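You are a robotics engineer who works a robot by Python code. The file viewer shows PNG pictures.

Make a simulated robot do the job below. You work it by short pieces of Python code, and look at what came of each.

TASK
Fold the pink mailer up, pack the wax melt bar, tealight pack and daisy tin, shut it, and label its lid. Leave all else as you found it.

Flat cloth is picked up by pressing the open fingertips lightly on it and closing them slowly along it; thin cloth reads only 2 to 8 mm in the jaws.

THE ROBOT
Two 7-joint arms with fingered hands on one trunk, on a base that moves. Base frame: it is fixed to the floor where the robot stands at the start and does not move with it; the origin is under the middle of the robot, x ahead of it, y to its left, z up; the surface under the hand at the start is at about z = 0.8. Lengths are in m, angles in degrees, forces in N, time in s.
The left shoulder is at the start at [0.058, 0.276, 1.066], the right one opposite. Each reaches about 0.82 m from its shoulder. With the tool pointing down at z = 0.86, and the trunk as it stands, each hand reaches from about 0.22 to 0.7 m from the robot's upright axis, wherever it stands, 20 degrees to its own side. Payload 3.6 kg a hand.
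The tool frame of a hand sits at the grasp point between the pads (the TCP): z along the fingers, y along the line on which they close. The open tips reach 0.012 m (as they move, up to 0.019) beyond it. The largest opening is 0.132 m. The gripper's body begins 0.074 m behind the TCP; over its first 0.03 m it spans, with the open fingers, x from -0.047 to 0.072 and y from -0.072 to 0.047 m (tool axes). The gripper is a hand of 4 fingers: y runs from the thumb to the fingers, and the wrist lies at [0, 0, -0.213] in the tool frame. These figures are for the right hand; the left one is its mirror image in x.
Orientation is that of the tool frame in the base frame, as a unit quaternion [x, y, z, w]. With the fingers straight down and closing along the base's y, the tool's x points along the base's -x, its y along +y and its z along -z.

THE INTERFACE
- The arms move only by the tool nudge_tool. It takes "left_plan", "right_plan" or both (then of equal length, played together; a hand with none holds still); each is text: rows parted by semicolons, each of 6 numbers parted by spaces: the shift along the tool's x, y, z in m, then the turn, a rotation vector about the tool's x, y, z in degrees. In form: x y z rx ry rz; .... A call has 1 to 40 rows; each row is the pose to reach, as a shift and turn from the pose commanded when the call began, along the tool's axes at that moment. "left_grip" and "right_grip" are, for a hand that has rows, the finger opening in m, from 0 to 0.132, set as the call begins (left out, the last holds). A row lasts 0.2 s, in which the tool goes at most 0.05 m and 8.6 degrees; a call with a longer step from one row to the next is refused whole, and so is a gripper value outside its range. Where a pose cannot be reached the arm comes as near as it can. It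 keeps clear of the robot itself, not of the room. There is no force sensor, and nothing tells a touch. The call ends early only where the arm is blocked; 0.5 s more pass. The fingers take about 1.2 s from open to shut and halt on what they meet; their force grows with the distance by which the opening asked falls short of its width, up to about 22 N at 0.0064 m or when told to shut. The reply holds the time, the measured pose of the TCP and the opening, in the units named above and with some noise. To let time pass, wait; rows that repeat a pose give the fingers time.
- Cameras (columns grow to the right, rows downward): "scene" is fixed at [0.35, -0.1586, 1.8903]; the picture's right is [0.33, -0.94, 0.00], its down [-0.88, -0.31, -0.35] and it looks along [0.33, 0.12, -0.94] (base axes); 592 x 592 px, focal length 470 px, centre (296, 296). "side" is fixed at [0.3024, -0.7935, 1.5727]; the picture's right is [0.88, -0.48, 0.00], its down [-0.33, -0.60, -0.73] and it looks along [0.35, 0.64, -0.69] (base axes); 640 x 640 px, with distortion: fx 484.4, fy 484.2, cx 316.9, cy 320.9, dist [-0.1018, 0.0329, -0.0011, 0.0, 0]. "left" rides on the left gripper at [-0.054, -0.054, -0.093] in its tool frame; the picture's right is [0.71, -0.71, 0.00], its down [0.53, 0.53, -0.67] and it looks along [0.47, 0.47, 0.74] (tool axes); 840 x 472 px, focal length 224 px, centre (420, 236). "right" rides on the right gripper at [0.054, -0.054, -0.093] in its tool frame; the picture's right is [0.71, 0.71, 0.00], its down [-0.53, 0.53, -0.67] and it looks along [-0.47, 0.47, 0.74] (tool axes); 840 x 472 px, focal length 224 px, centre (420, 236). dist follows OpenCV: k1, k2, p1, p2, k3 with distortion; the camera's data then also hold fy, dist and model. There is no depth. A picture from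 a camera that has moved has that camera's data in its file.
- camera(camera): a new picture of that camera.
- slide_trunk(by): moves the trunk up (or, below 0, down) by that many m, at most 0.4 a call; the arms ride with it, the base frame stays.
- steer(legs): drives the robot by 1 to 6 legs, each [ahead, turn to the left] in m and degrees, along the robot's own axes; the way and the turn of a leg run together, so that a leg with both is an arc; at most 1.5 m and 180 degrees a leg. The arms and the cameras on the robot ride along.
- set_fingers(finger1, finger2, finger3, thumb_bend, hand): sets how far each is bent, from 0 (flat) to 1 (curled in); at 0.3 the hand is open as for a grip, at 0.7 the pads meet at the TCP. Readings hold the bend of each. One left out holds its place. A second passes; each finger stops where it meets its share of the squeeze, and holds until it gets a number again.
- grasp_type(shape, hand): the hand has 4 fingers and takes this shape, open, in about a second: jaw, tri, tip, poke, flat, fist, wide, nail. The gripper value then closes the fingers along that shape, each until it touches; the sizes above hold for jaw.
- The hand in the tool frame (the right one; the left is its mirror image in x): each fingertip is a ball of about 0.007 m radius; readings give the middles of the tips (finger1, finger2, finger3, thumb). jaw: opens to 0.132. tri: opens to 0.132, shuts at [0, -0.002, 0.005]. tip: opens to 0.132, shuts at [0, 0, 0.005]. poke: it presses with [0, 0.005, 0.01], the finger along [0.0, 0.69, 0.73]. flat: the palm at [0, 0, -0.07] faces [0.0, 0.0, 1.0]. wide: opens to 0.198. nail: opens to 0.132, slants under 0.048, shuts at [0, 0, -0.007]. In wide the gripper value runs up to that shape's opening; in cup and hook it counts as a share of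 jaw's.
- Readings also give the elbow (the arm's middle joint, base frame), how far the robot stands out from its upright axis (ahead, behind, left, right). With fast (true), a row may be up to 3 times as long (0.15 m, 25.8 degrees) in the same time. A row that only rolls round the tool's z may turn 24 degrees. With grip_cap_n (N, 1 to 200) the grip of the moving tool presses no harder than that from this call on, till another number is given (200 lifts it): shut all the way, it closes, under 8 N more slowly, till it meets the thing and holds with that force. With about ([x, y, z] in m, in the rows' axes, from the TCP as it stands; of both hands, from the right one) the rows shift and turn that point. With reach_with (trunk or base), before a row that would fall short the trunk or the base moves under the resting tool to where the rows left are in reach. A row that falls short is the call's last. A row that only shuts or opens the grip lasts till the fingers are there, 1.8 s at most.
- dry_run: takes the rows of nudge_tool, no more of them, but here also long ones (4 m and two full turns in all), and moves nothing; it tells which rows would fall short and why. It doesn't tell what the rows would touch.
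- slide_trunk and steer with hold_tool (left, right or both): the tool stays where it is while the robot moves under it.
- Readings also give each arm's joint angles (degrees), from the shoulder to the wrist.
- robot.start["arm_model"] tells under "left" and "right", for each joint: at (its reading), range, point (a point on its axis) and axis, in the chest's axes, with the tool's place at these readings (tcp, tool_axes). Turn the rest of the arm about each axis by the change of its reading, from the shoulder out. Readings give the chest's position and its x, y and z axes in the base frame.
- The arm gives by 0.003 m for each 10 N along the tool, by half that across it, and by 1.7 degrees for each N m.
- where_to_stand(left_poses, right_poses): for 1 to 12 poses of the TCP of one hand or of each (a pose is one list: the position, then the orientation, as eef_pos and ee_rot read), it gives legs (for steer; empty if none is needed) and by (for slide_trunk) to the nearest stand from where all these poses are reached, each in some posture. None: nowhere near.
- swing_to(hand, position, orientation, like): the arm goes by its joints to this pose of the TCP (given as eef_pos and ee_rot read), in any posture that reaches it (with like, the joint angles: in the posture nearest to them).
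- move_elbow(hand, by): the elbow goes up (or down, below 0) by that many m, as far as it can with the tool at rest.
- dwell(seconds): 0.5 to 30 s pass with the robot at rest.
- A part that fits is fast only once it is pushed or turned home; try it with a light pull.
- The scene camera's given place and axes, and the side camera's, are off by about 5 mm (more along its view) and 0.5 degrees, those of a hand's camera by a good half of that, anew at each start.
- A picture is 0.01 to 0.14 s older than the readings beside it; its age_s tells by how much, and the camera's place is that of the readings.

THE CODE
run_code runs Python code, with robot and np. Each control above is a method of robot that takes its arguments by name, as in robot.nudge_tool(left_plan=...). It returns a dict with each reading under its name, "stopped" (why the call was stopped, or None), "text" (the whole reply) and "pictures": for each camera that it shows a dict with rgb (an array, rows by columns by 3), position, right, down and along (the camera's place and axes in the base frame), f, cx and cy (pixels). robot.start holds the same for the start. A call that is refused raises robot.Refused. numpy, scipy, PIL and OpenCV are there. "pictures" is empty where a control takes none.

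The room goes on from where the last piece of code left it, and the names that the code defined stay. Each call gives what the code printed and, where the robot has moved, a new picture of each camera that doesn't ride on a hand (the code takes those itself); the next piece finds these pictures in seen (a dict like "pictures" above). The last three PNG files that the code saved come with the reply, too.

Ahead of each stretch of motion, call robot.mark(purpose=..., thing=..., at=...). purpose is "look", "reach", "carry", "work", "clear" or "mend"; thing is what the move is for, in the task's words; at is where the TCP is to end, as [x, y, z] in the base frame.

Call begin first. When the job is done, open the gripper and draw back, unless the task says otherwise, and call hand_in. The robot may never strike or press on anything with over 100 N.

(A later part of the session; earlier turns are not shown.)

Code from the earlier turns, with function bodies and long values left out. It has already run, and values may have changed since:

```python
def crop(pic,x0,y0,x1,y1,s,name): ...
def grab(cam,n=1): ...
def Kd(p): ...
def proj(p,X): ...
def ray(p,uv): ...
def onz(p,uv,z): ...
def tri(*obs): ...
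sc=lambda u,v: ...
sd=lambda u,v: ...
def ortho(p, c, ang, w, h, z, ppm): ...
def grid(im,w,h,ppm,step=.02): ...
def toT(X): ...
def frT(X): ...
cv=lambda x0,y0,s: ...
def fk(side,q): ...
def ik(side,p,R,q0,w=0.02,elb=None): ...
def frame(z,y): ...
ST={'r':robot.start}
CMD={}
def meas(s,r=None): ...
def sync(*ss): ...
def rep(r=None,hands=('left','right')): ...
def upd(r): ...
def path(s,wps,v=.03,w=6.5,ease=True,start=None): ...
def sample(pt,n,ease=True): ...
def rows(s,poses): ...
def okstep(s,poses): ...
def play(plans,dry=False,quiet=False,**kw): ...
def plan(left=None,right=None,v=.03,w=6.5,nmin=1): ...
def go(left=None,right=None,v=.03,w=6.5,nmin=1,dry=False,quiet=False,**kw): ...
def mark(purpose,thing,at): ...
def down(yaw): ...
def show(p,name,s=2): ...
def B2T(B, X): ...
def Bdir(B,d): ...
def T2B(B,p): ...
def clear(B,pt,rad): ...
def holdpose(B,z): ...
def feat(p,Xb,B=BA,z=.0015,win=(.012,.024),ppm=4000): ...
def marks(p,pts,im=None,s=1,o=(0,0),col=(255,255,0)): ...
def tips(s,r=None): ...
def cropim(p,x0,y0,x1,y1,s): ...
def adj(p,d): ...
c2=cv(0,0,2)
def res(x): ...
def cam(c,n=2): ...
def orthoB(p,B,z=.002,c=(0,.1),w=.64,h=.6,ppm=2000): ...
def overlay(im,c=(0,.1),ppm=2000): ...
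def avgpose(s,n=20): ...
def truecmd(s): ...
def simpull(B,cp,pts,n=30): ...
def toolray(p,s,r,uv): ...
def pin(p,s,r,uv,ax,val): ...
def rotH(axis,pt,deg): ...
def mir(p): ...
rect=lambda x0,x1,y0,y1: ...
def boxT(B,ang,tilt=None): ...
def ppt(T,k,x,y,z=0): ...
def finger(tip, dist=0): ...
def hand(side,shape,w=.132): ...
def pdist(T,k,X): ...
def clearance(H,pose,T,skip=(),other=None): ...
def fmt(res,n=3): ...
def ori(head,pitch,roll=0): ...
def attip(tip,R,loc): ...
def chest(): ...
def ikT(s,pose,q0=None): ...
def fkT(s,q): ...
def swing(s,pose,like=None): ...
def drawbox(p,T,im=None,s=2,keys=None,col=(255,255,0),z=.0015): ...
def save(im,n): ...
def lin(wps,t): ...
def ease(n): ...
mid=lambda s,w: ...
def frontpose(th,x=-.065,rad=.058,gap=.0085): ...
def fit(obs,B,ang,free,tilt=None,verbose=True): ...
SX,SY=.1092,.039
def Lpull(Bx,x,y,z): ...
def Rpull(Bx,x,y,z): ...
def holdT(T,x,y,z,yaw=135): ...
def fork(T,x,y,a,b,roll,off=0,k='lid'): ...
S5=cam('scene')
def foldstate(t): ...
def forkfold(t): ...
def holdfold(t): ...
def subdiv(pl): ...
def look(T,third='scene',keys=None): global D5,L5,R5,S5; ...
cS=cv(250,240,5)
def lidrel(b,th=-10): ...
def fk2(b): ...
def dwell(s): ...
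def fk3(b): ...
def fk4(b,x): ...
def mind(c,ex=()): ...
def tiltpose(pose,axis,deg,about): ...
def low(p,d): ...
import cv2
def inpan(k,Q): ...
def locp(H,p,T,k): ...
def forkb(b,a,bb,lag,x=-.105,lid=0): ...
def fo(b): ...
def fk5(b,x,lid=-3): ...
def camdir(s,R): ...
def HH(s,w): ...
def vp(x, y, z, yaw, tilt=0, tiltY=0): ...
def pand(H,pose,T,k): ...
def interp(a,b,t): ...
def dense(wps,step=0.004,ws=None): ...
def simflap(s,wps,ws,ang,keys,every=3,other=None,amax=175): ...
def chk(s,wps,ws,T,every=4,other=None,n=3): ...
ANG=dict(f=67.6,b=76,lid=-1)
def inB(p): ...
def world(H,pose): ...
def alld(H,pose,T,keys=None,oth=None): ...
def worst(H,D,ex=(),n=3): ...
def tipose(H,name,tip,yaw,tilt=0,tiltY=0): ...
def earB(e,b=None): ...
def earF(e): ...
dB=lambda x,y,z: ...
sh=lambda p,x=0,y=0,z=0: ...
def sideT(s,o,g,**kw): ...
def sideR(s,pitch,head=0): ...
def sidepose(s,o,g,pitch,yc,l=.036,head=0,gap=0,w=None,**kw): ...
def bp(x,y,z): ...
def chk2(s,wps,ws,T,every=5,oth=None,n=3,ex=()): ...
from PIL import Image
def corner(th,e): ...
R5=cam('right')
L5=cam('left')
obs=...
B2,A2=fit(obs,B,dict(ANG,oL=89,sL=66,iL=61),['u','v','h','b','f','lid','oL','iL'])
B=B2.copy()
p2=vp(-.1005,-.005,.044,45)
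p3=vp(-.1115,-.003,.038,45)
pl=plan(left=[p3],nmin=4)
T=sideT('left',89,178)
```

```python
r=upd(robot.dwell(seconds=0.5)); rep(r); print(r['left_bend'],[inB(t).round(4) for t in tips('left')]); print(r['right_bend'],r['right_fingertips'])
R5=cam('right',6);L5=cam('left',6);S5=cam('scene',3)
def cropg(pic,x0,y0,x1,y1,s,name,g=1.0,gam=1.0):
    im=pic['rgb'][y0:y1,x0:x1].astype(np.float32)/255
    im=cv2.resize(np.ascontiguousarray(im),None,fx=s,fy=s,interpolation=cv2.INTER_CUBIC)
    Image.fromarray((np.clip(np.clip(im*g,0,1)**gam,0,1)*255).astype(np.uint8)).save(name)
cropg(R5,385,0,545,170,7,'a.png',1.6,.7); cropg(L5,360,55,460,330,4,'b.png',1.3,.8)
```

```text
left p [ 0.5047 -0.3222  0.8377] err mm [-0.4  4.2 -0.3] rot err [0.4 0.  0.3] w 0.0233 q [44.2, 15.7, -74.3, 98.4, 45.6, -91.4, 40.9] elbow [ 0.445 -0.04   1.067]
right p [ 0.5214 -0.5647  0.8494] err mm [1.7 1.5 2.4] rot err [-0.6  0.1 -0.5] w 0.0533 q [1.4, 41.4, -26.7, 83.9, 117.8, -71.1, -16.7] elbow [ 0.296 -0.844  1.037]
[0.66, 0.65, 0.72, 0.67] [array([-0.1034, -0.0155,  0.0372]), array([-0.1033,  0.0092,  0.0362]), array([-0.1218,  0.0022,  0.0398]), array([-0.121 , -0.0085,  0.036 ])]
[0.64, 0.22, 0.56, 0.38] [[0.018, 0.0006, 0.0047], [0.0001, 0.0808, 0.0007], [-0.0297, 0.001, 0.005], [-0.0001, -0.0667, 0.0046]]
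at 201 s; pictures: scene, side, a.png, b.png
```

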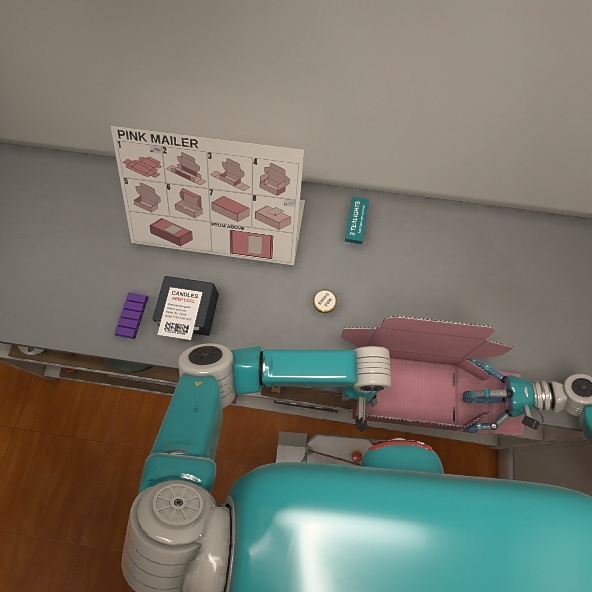

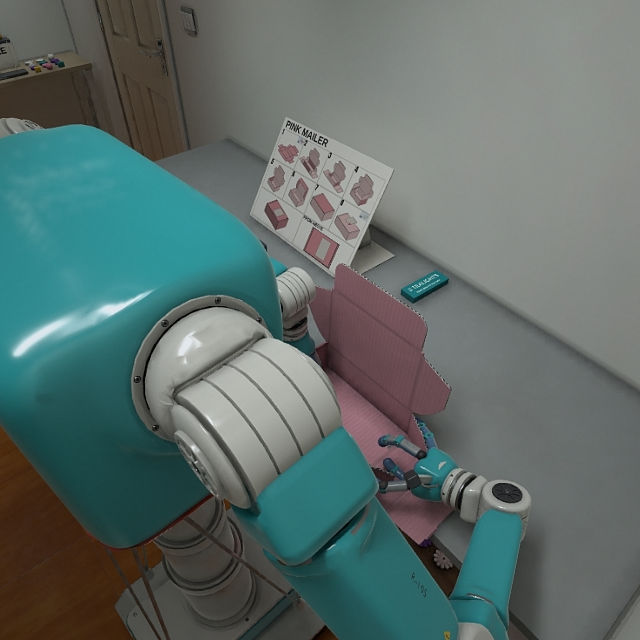

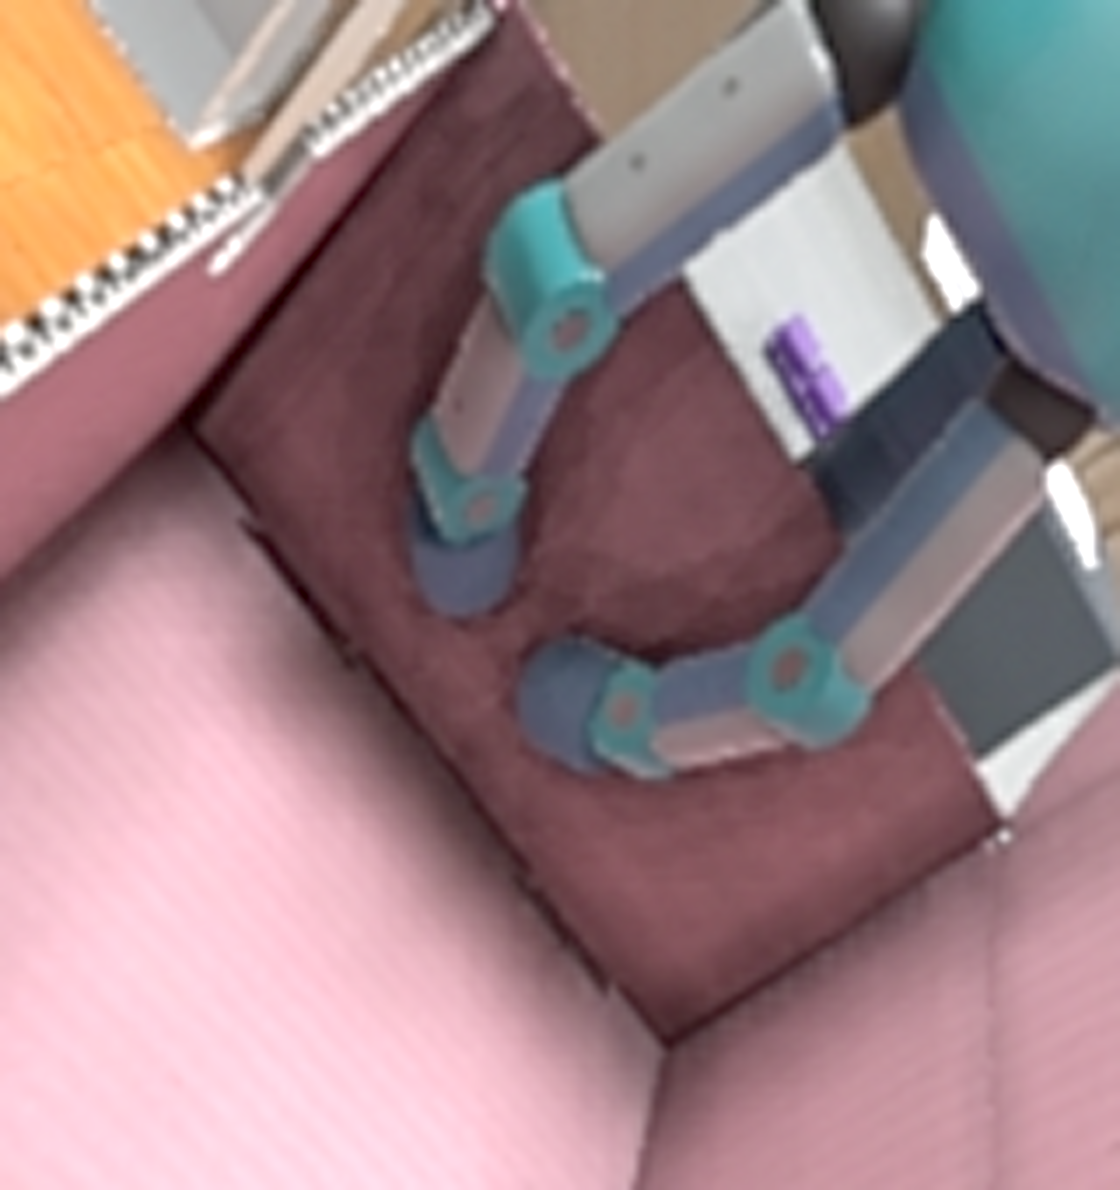

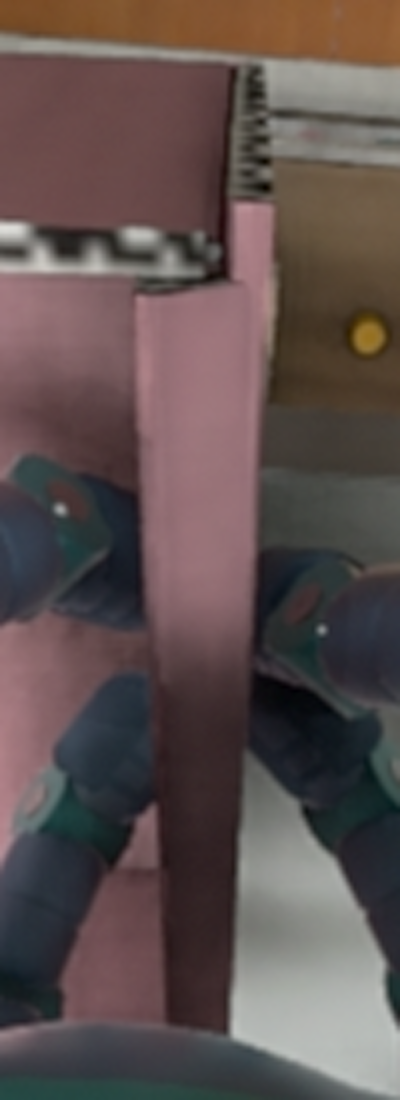

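```python
L6=L5;R6=R5
p4=sh(CMD['left'],0,0,-.008)
mark('work','tabs of the left inner wall',p4[0])
pl=plan(left=[p4],nmin=3); play(pl)
print(ST['r']['left_bend'],[inB(t).round(4) for t in tips('left')])
R5=cam('right',6);L5=cam('left',6)
cropg(R5,385,0,545,170,7,'a.png',1.6,.7)
cropg(L6,375,55,445,155,10,'t1.png',1.3,.8); cropg(L5,375,55,445,155,10,'t2.png',1.3,.8)
save(np.hstack([np.array(Image.open('t1.png')),np.array(Image.open('t2.png'))]),'b.png')
import os; os.remove('t1.png'); os.remove('t2.png')
```

```text
TEXT ["left joints allow a turn about the tool's z of: [240.0, -170.0]"]
left p [ 0.5051 -0.3212  0.8339] err mm [-0.   5.2  3.9] rot err [ 0.1 -0.1  0.3] w 0.0228 q [44.0, 15.7, -74.4, 98.0, 45.2, -90.8, 40.6] elbow [ 0.442 -0.04   1.07 ]
[0.66, 0.65, 0.73, 0.68] [array([-0.1043, -0.0151,  0.0335]), array([-0.1031,  0.0103,  0.0332]), array([-0.1226,  0.0032,  0.0364]), array([-0.1205, -0.0069,  0.0303])]
at 202 s; pictures: scene, side, a.png, b.png
```

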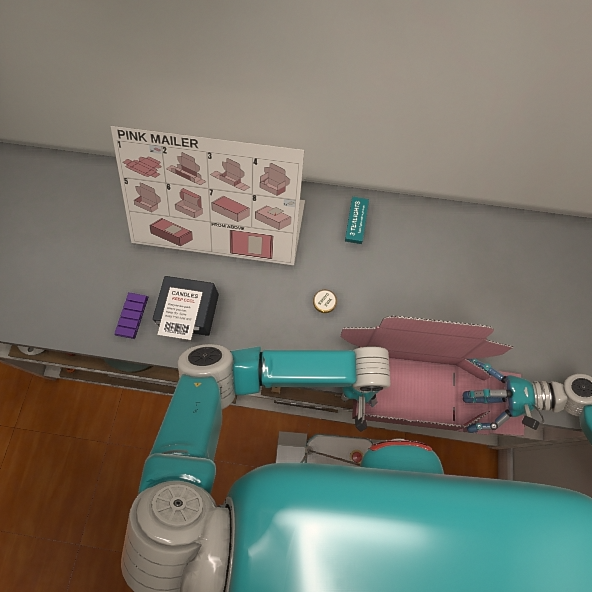

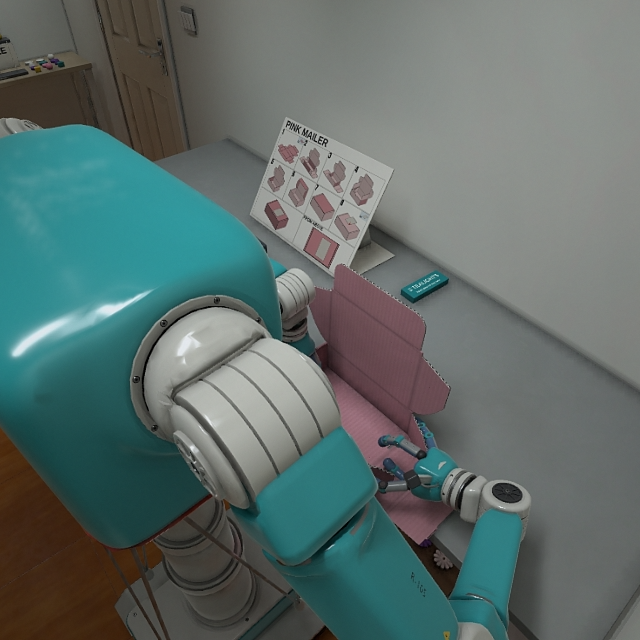

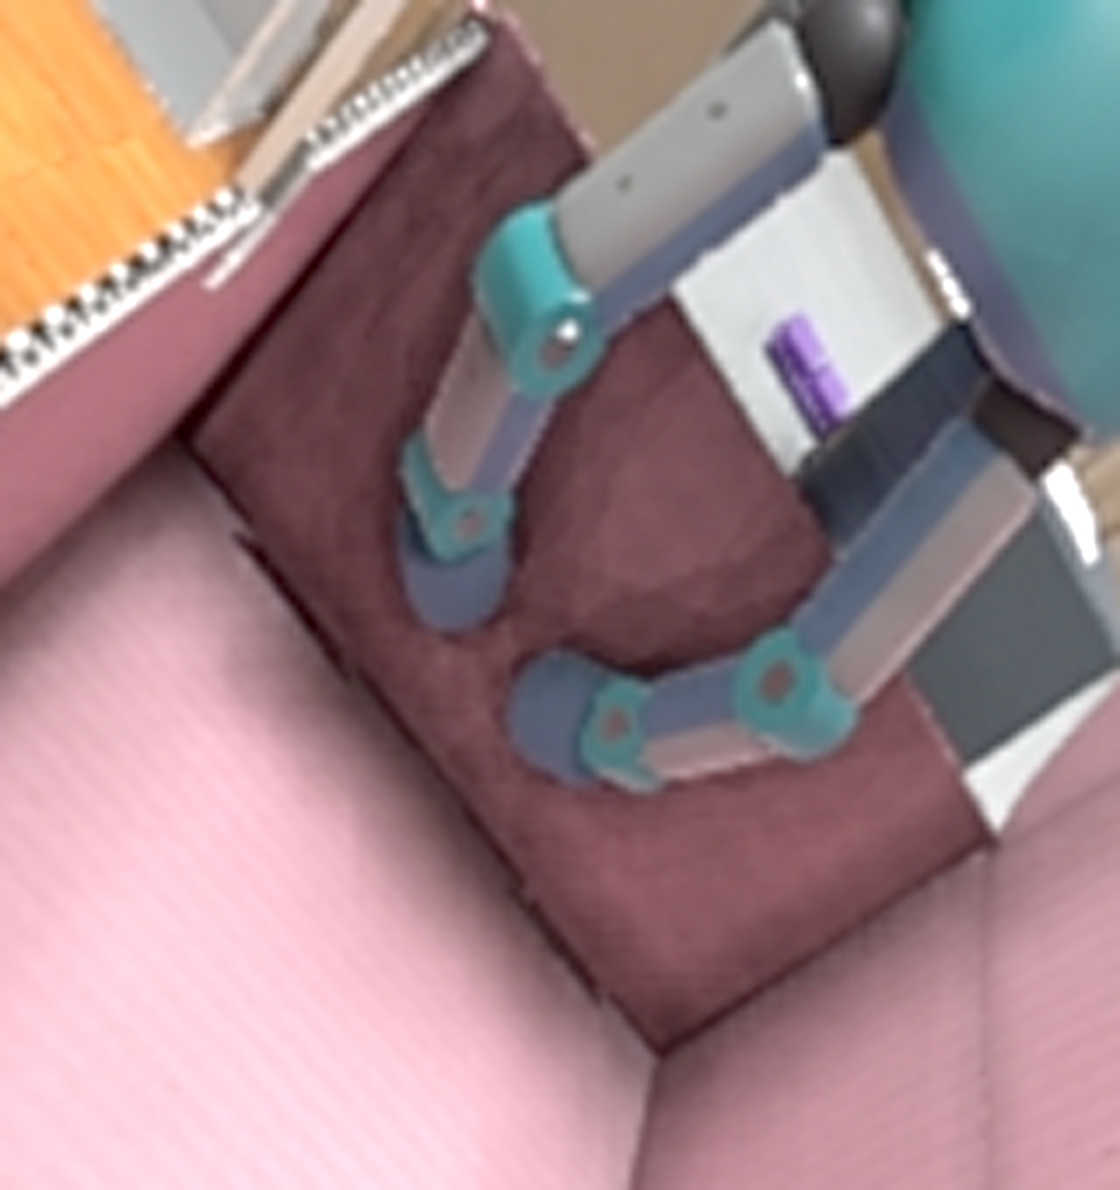

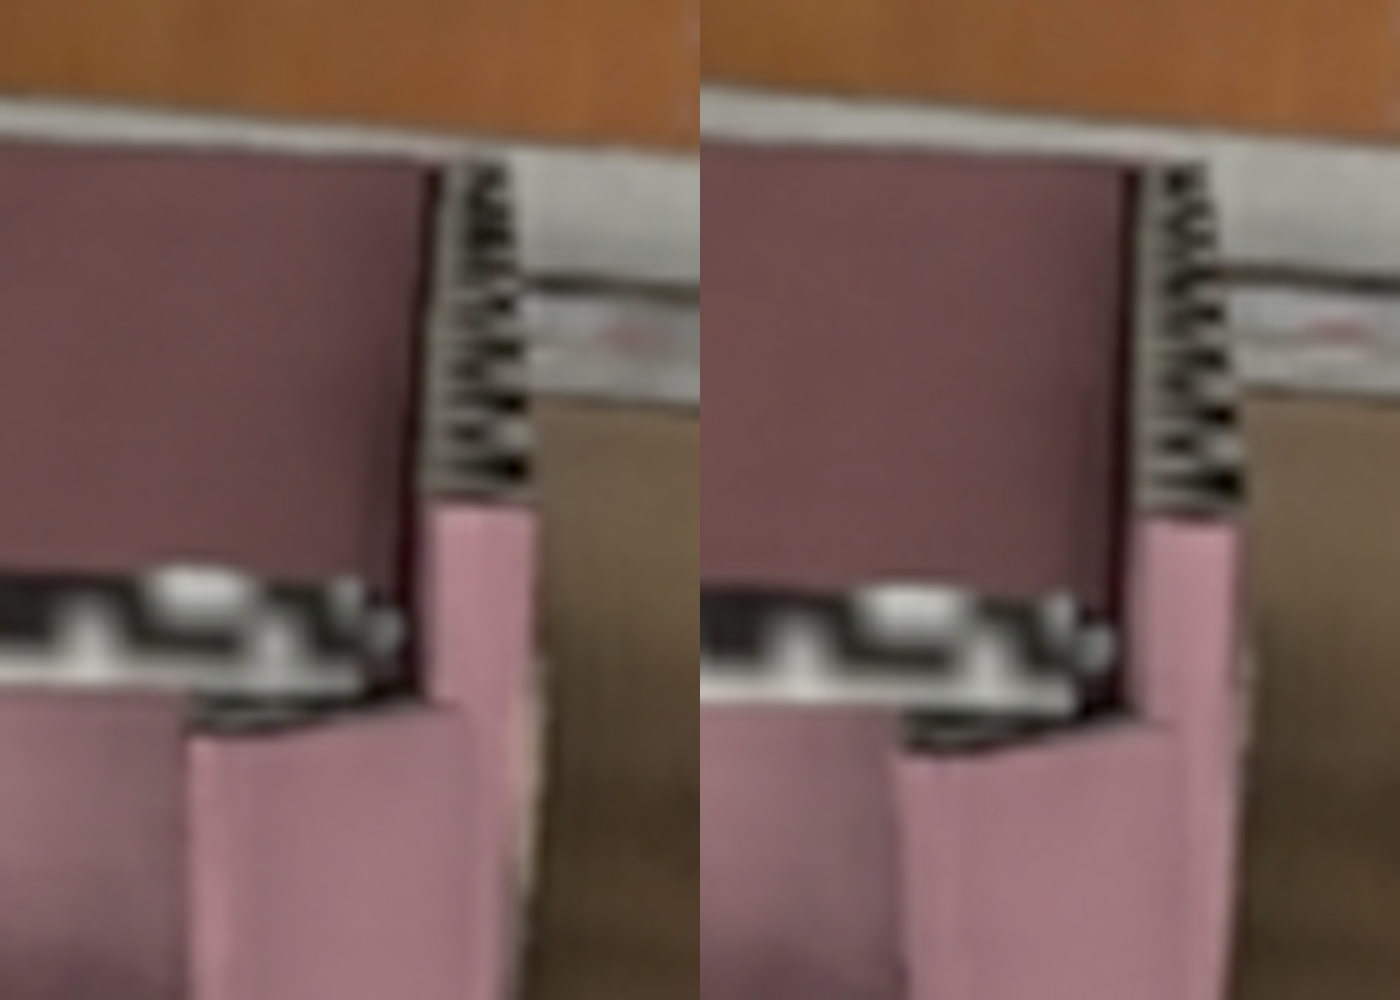

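```python
c10=cv(375,55,10)
# ray of each picked pixel -> height where it cuts the plane Y=const of the box (box pose refit below)
obs=[(R5,'base',((-.1,.0724),(.1,.0724)),cv(385,0,7)(640,1150)),(L5,'base',((-.1,-.0754),(.1,-.0754)),c10(200,152))]
S5=cam('scene',3); T=sideT('left',90,180)
save(drawbox(L5,T),'a.png'); save(drawbox(S5,T,s=5)[1200:2400,1250:2800],'c.png')
for h in (.070,.073,.076,.079):
    print(h,[np.round(proj(L5,frT(bp(x,-.0699+.004,h))[None])[0],1) for x in (-.115,-.108)])
```

```text
0.07 [array([412.1, 101.1]), array([382.1, 101. ])]
0.073 [array([411.8, 104.1]), array([380.4, 104. ])]
0.076 [array([411.5, 107.4]), array([378.6, 107.2])]
0.079 [array([411.1, 111. ]), array([376.6, 110.8])]
at 202 s; pictures: a.png, c.png
```

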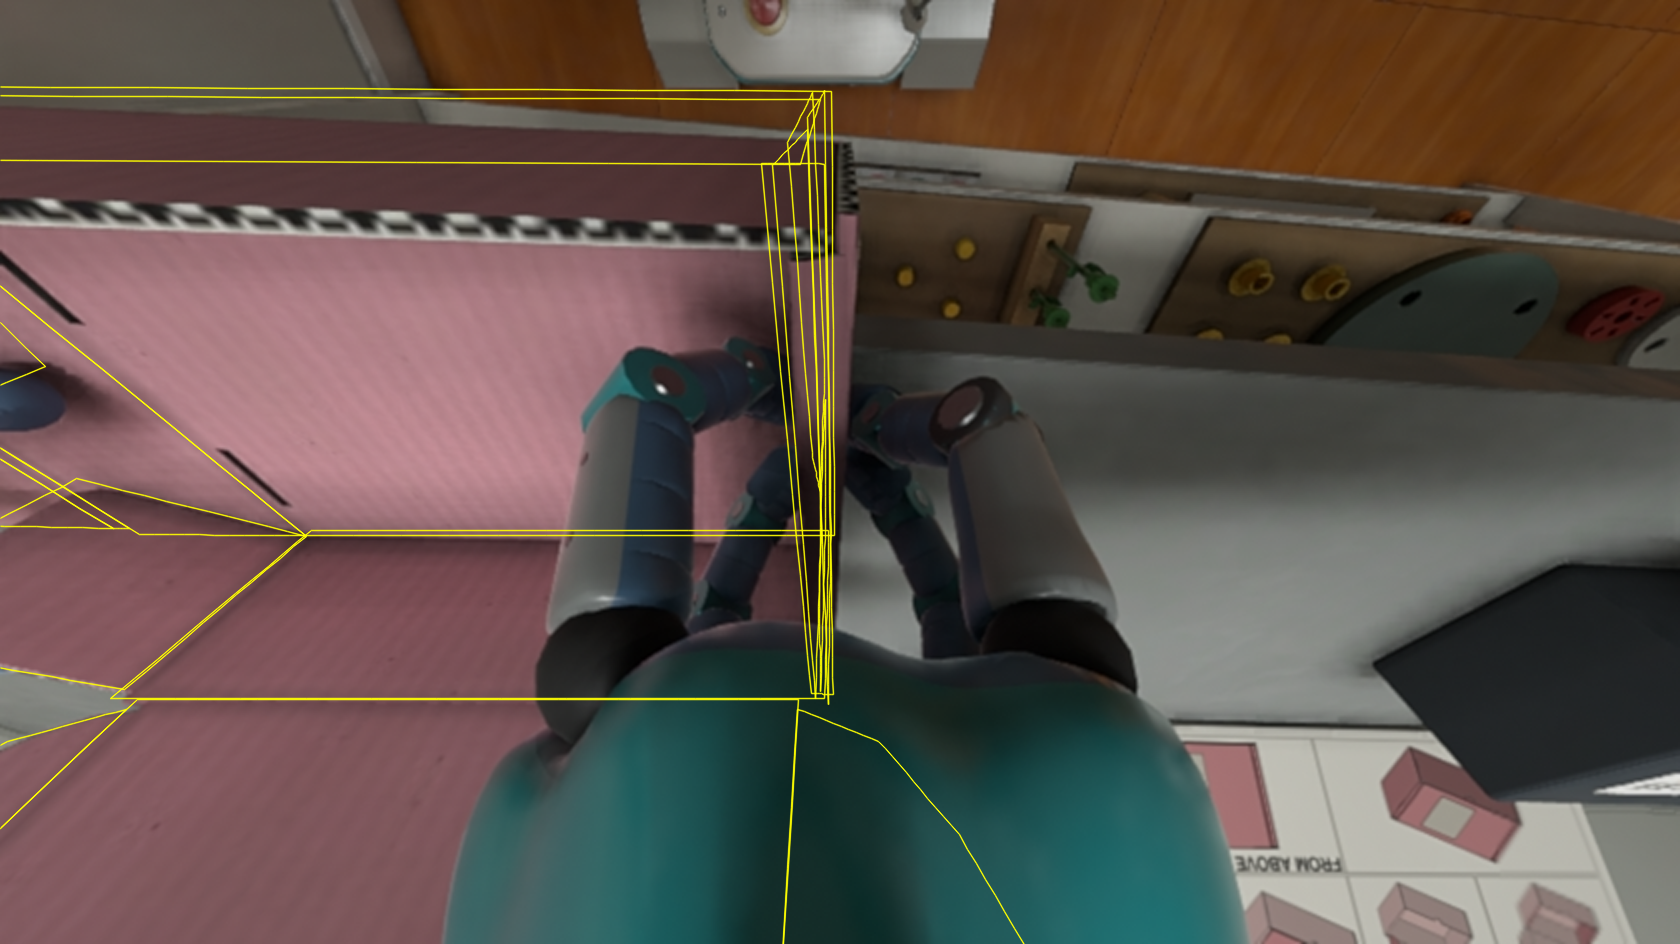

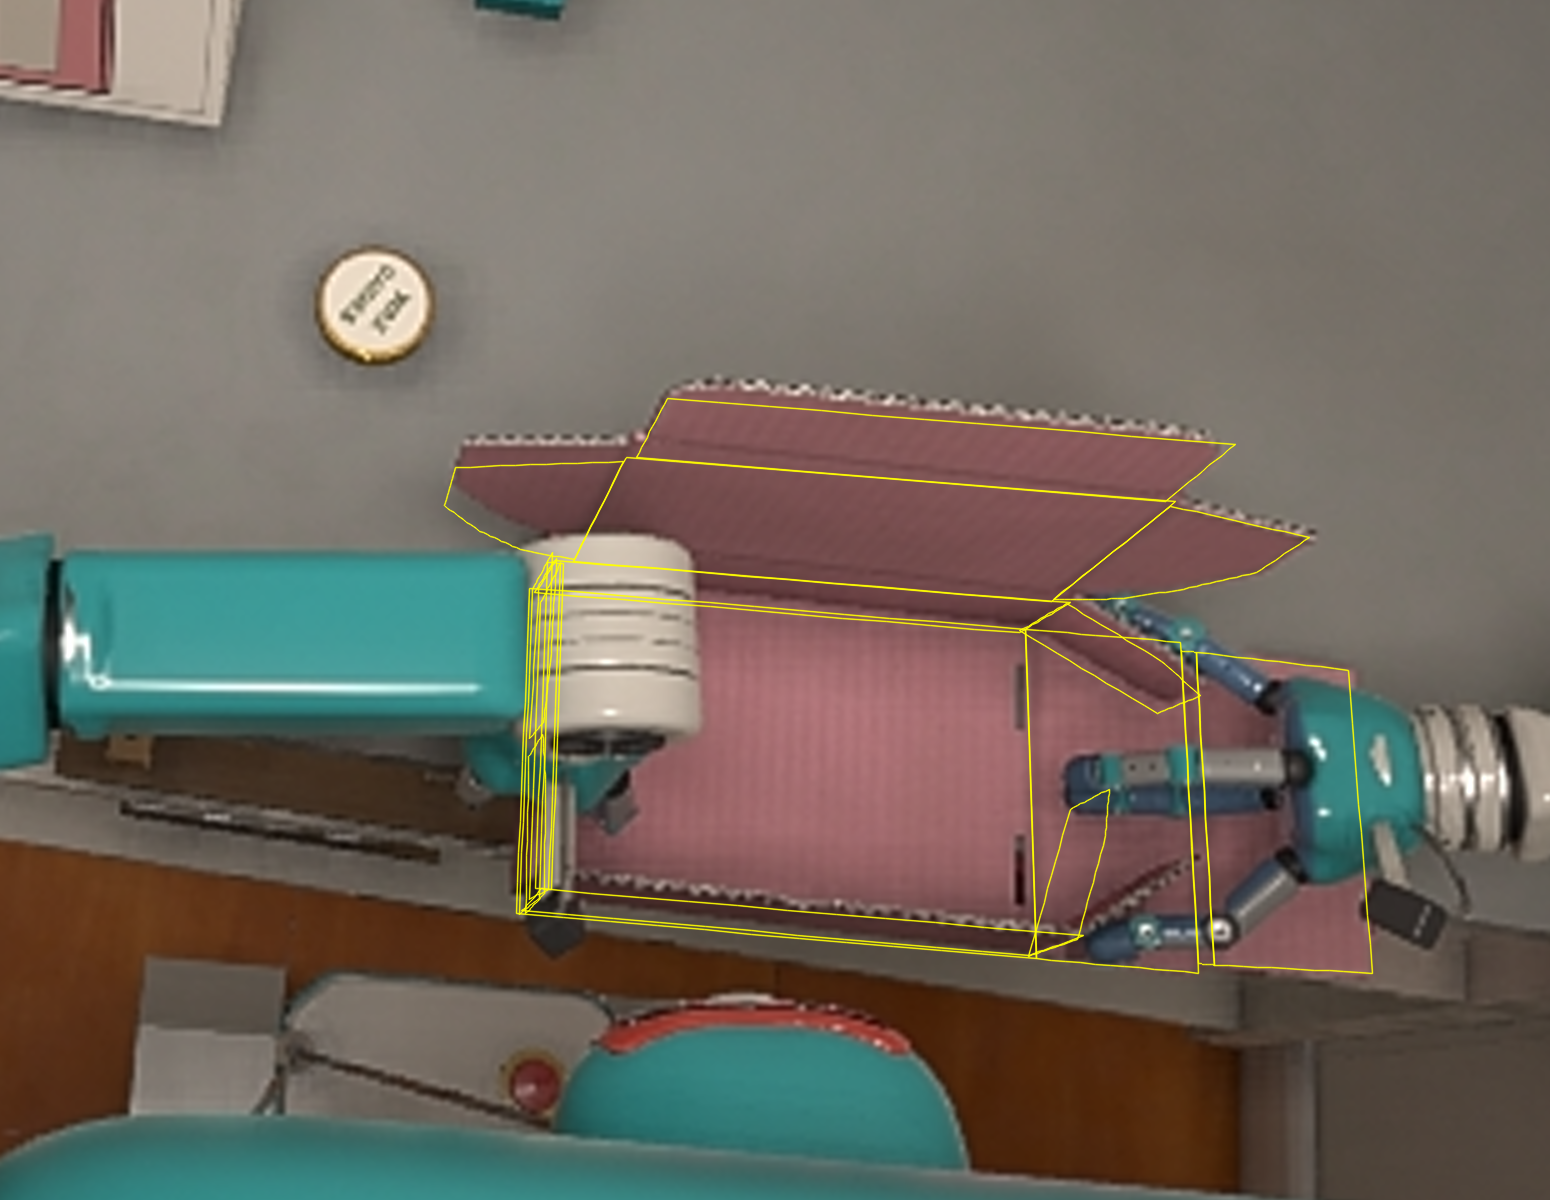

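```python
L6=L5;R6=R5
p5=sh(CMD['left'],0,0,-.009)
pl=plan(left=[p5],nmin=3); play(pl)
print(ST['r']['left_bend'],[inB(t).round(4) for t in tips('left')])
R5=cam('right',6);L5=cam('left',6)
cropg(R5,385,0,545,170,7,'a.png',1.6,.7)
def side2(P1,P2,box,s,name,g=1.3,gam=.8):
    o=[]
    for P in (P1,P2):
        im=P['rgb'][box[1]:box[3],box[0]:box[2]].astype(np.float32)/255
        im=cv2.resize(np.ascontiguousarray(im),None,fx=s,fy=s,interpolation=cv2.INTER_CUBIC)
        o.append((np.clip(np.clip(im*g,0,1)**gam,0,1)*255).astype(np.uint8))
    save(np.hstack(o),name)
side2(L6,L5,(375,55,445,165),10,'b.png')
```

```text
TEXT ["left joints allow a turn about the tool's z of: [240.0, -170.0]"]
left p [ 0.5041 -0.3211  0.8332] err mm [-1.   5.3 12.2] rot err [ 0.2 -0.3  0.1] w 0.0232 q [43.9, 15.6, -74.4, 97.6, 45.0, -90.5, 40.3] elbow [ 0.441 -0.043  1.065]
[0.66, 0.65, 0.72, 0.68] [array([-0.1047, -0.016 ,  0.0338]), array([-0.1031,  0.0092,  0.0318]), array([-0.1236,  0.0028,  0.0348]), array([-0.1209, -0.0078,  0.0309])]
at 204 s; pictures: scene, side, a.png, b.png
```

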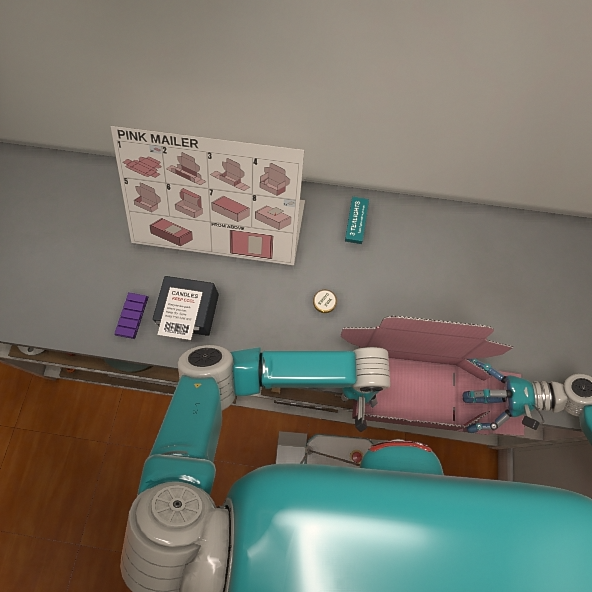

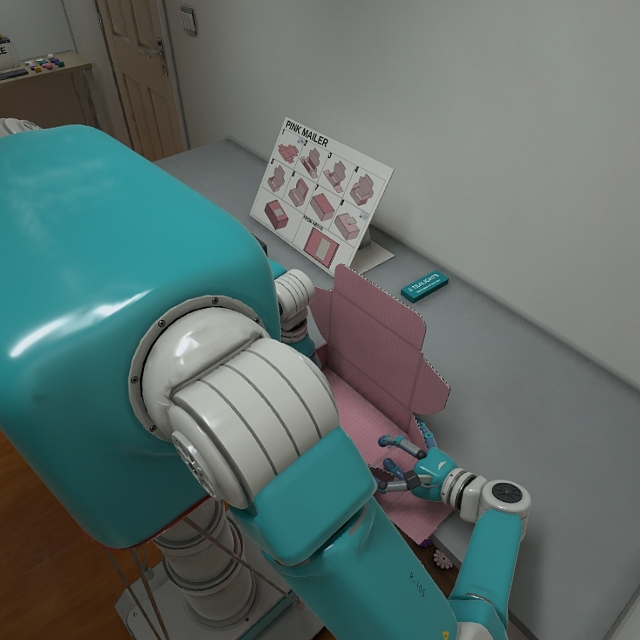

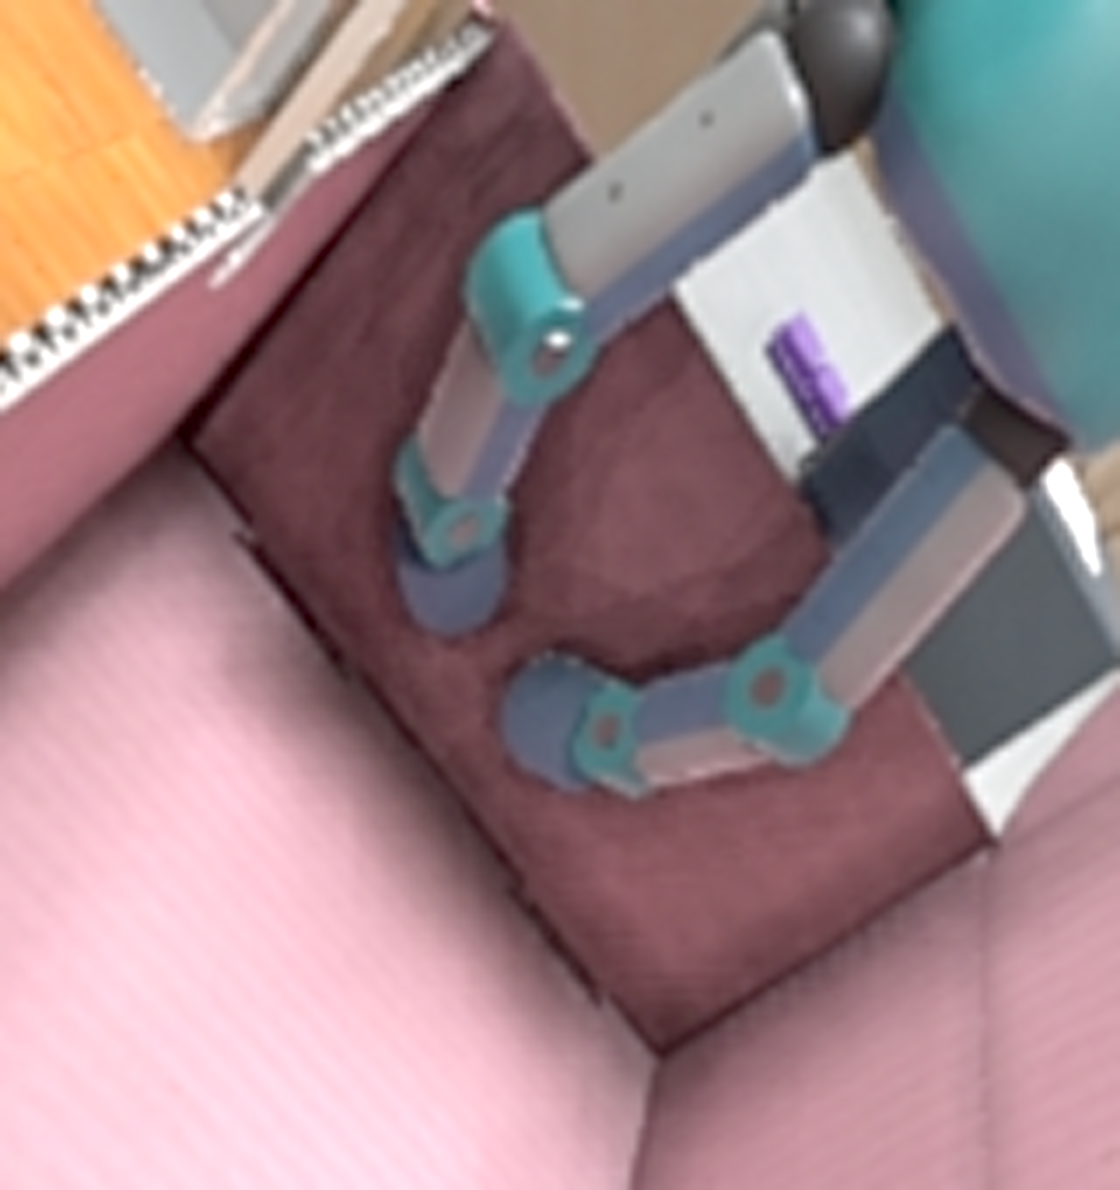

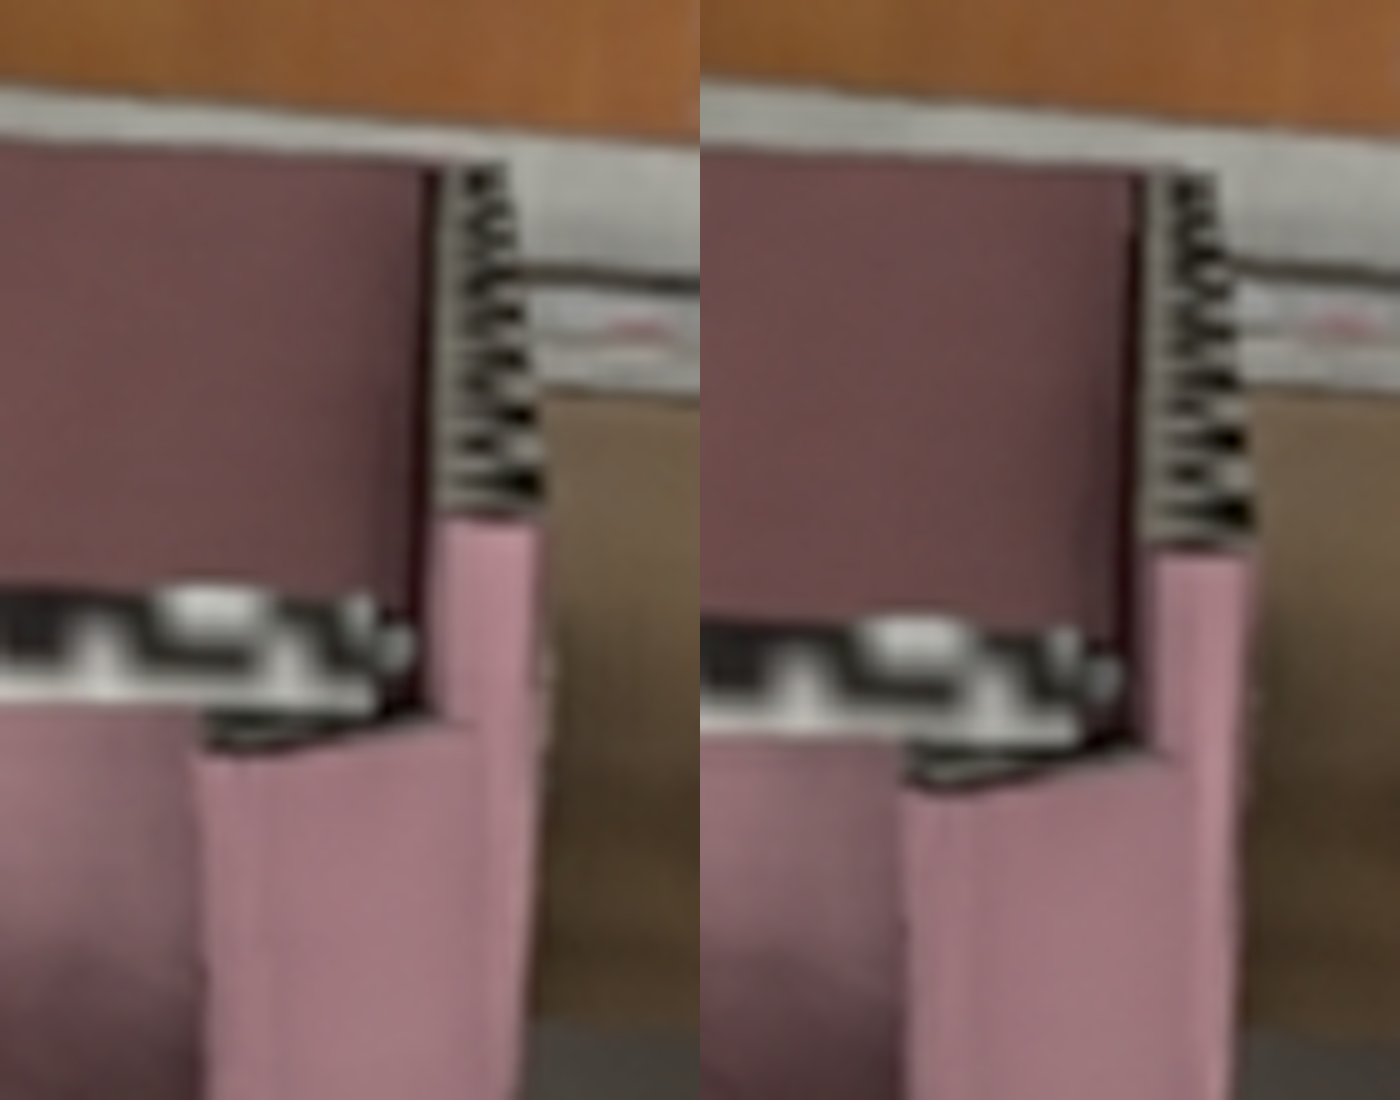

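```python
R7=cam('right',12)
cropg(R7,405,55,495,165,12,'a.png',2.0,.7)
cropg(R7,400,240,450,285,20,'b.png',1.2,.9)
cropg(R7,190,290,300,370,10,'c.png',1.2,.9)
```

```text
at 204 s; pictures: a.png, b.png, c.png
```

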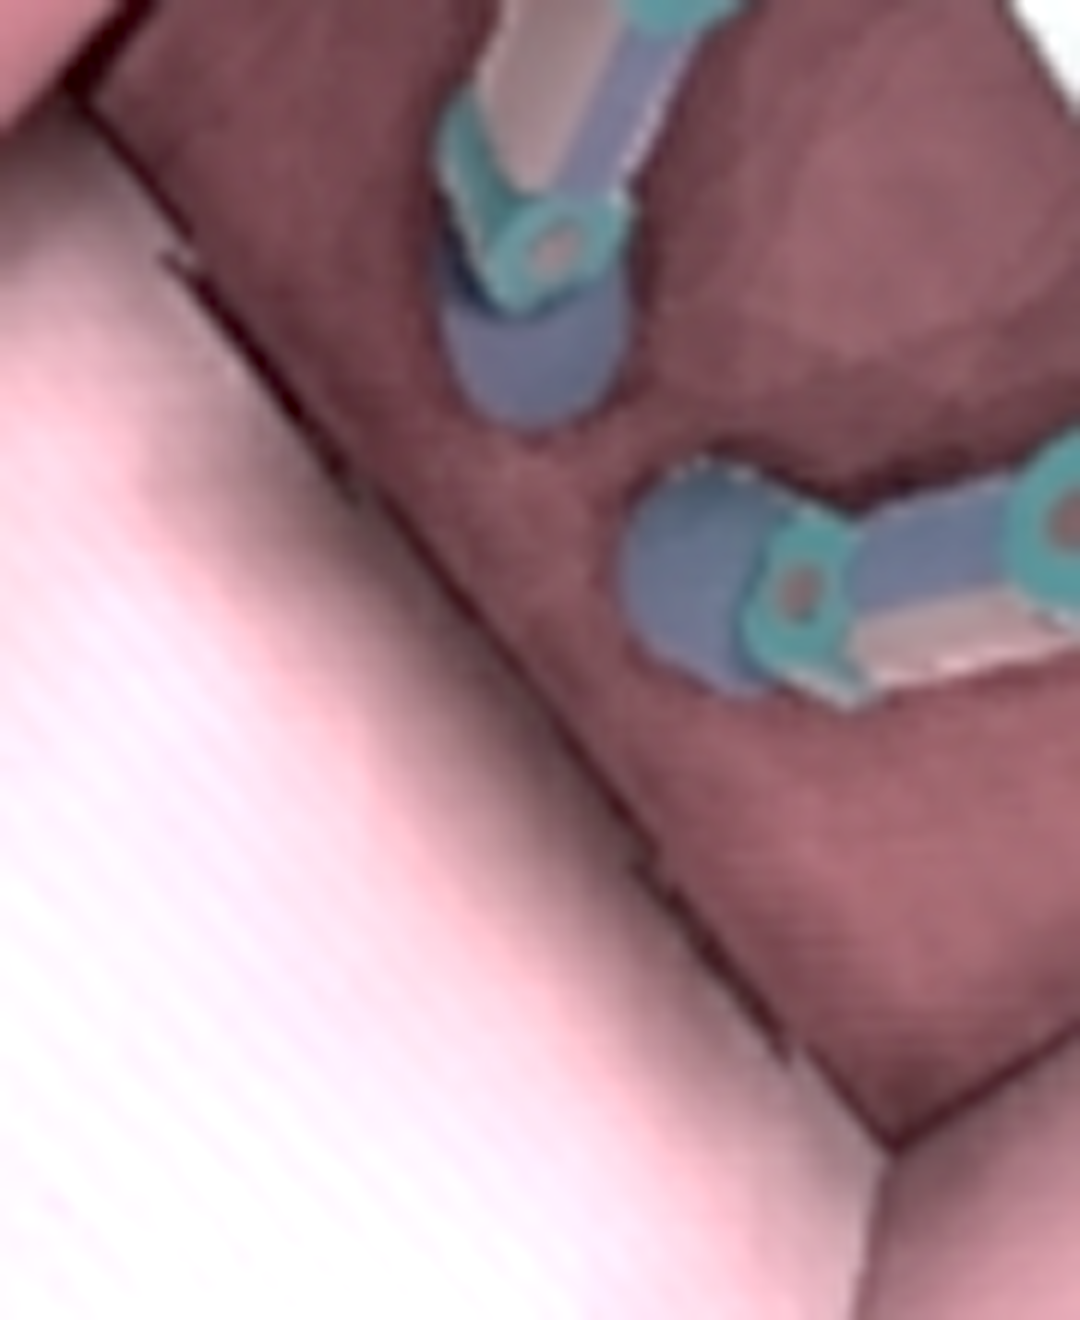

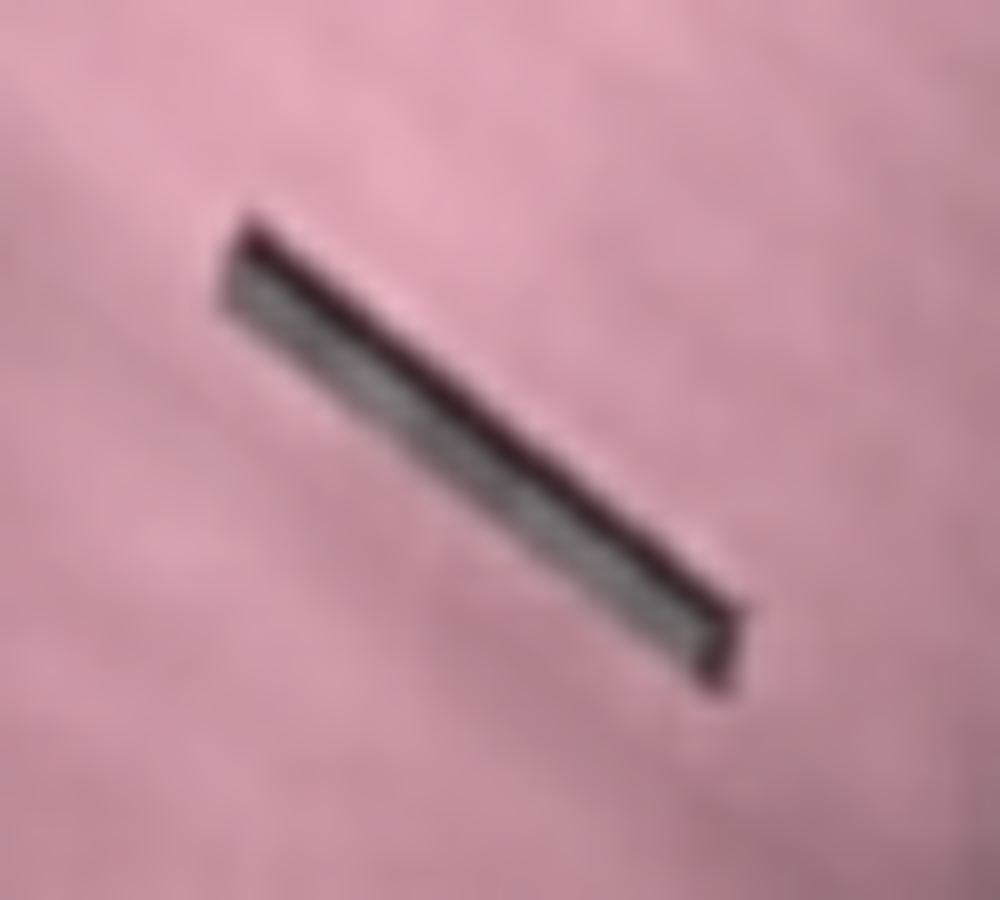

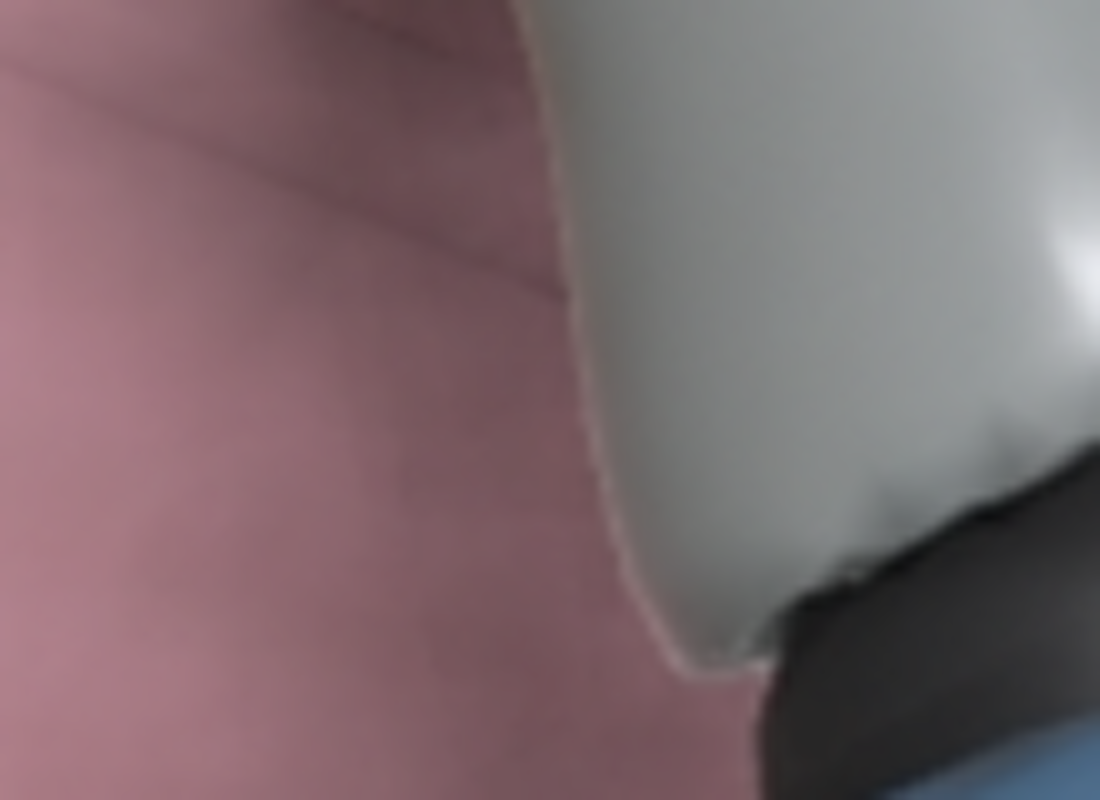

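```python
print(truecmd('left'),CMD['left'][0],meas('left')[0],ST['r']['chest position'],ST['r']['left_fingertips'])
p6=sh(CMD['left'],0,0,.012)
pl=plan(left=[p6],nmin=2); pl['left']+=[p6]*2
play(pl,left_grip=0.0,grip_cap_n=8)
print(ST['r']['left_bend'],[inB(t).round(4) for t in tips('left')],ST['r']['left_fingertips'])
L6=L5;R6=R7
R5=cam('right',8);L5=cam('left',6)
side2(R6,R5,(405,55,495,165),8,'a.png',2.0,.7)
side2(L6,L5,(375,55,445,165),10,'b.png')
```

```text
[ 0.5043 -0.3269  0.8211] [ 0.5051 -0.3264  0.821 ] [ 0.5041 -0.3211  0.8332] [0.2722, -0.3247, 1.2786] [[-0.0173, -0.0002, -0.0007], [-0.0006, 0.0188, 0.0014], [0.0093, -0.0002, -0.0015], [-0.0001, -0.0058, 0.0023]]
TEXT ["left joints allow a turn about the tool's z of: [240.0, -170.0]"]
left p [ 0.5062 -0.3226  0.8333] err mm [1.  3.8 0.3] rot err [0.6 0.1 0.2] w 0.0232 q [44.1, 15.4, -74.3, 97.7, 45.3, -91.1, 40.5] elbow [ 0.442 -0.043  1.065]
[0.64, 0.64, 0.69, 0.68] [array([-0.1023, -0.0144,  0.0326]), array([-0.1011,  0.0115,  0.0314]), array([-0.1242,  0.0073,  0.0336]), array([-0.1209, -0.0066,  0.0304])] [[-0.0181, 0.0001, 0.0006], [-0.0007, 0.0193, 0.0017], [0.0127, 0.0, -0.0002], [0.0006, -0.0075, 0.003]]
at 205 s; pictures: scene, side, a.png, b.png
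```

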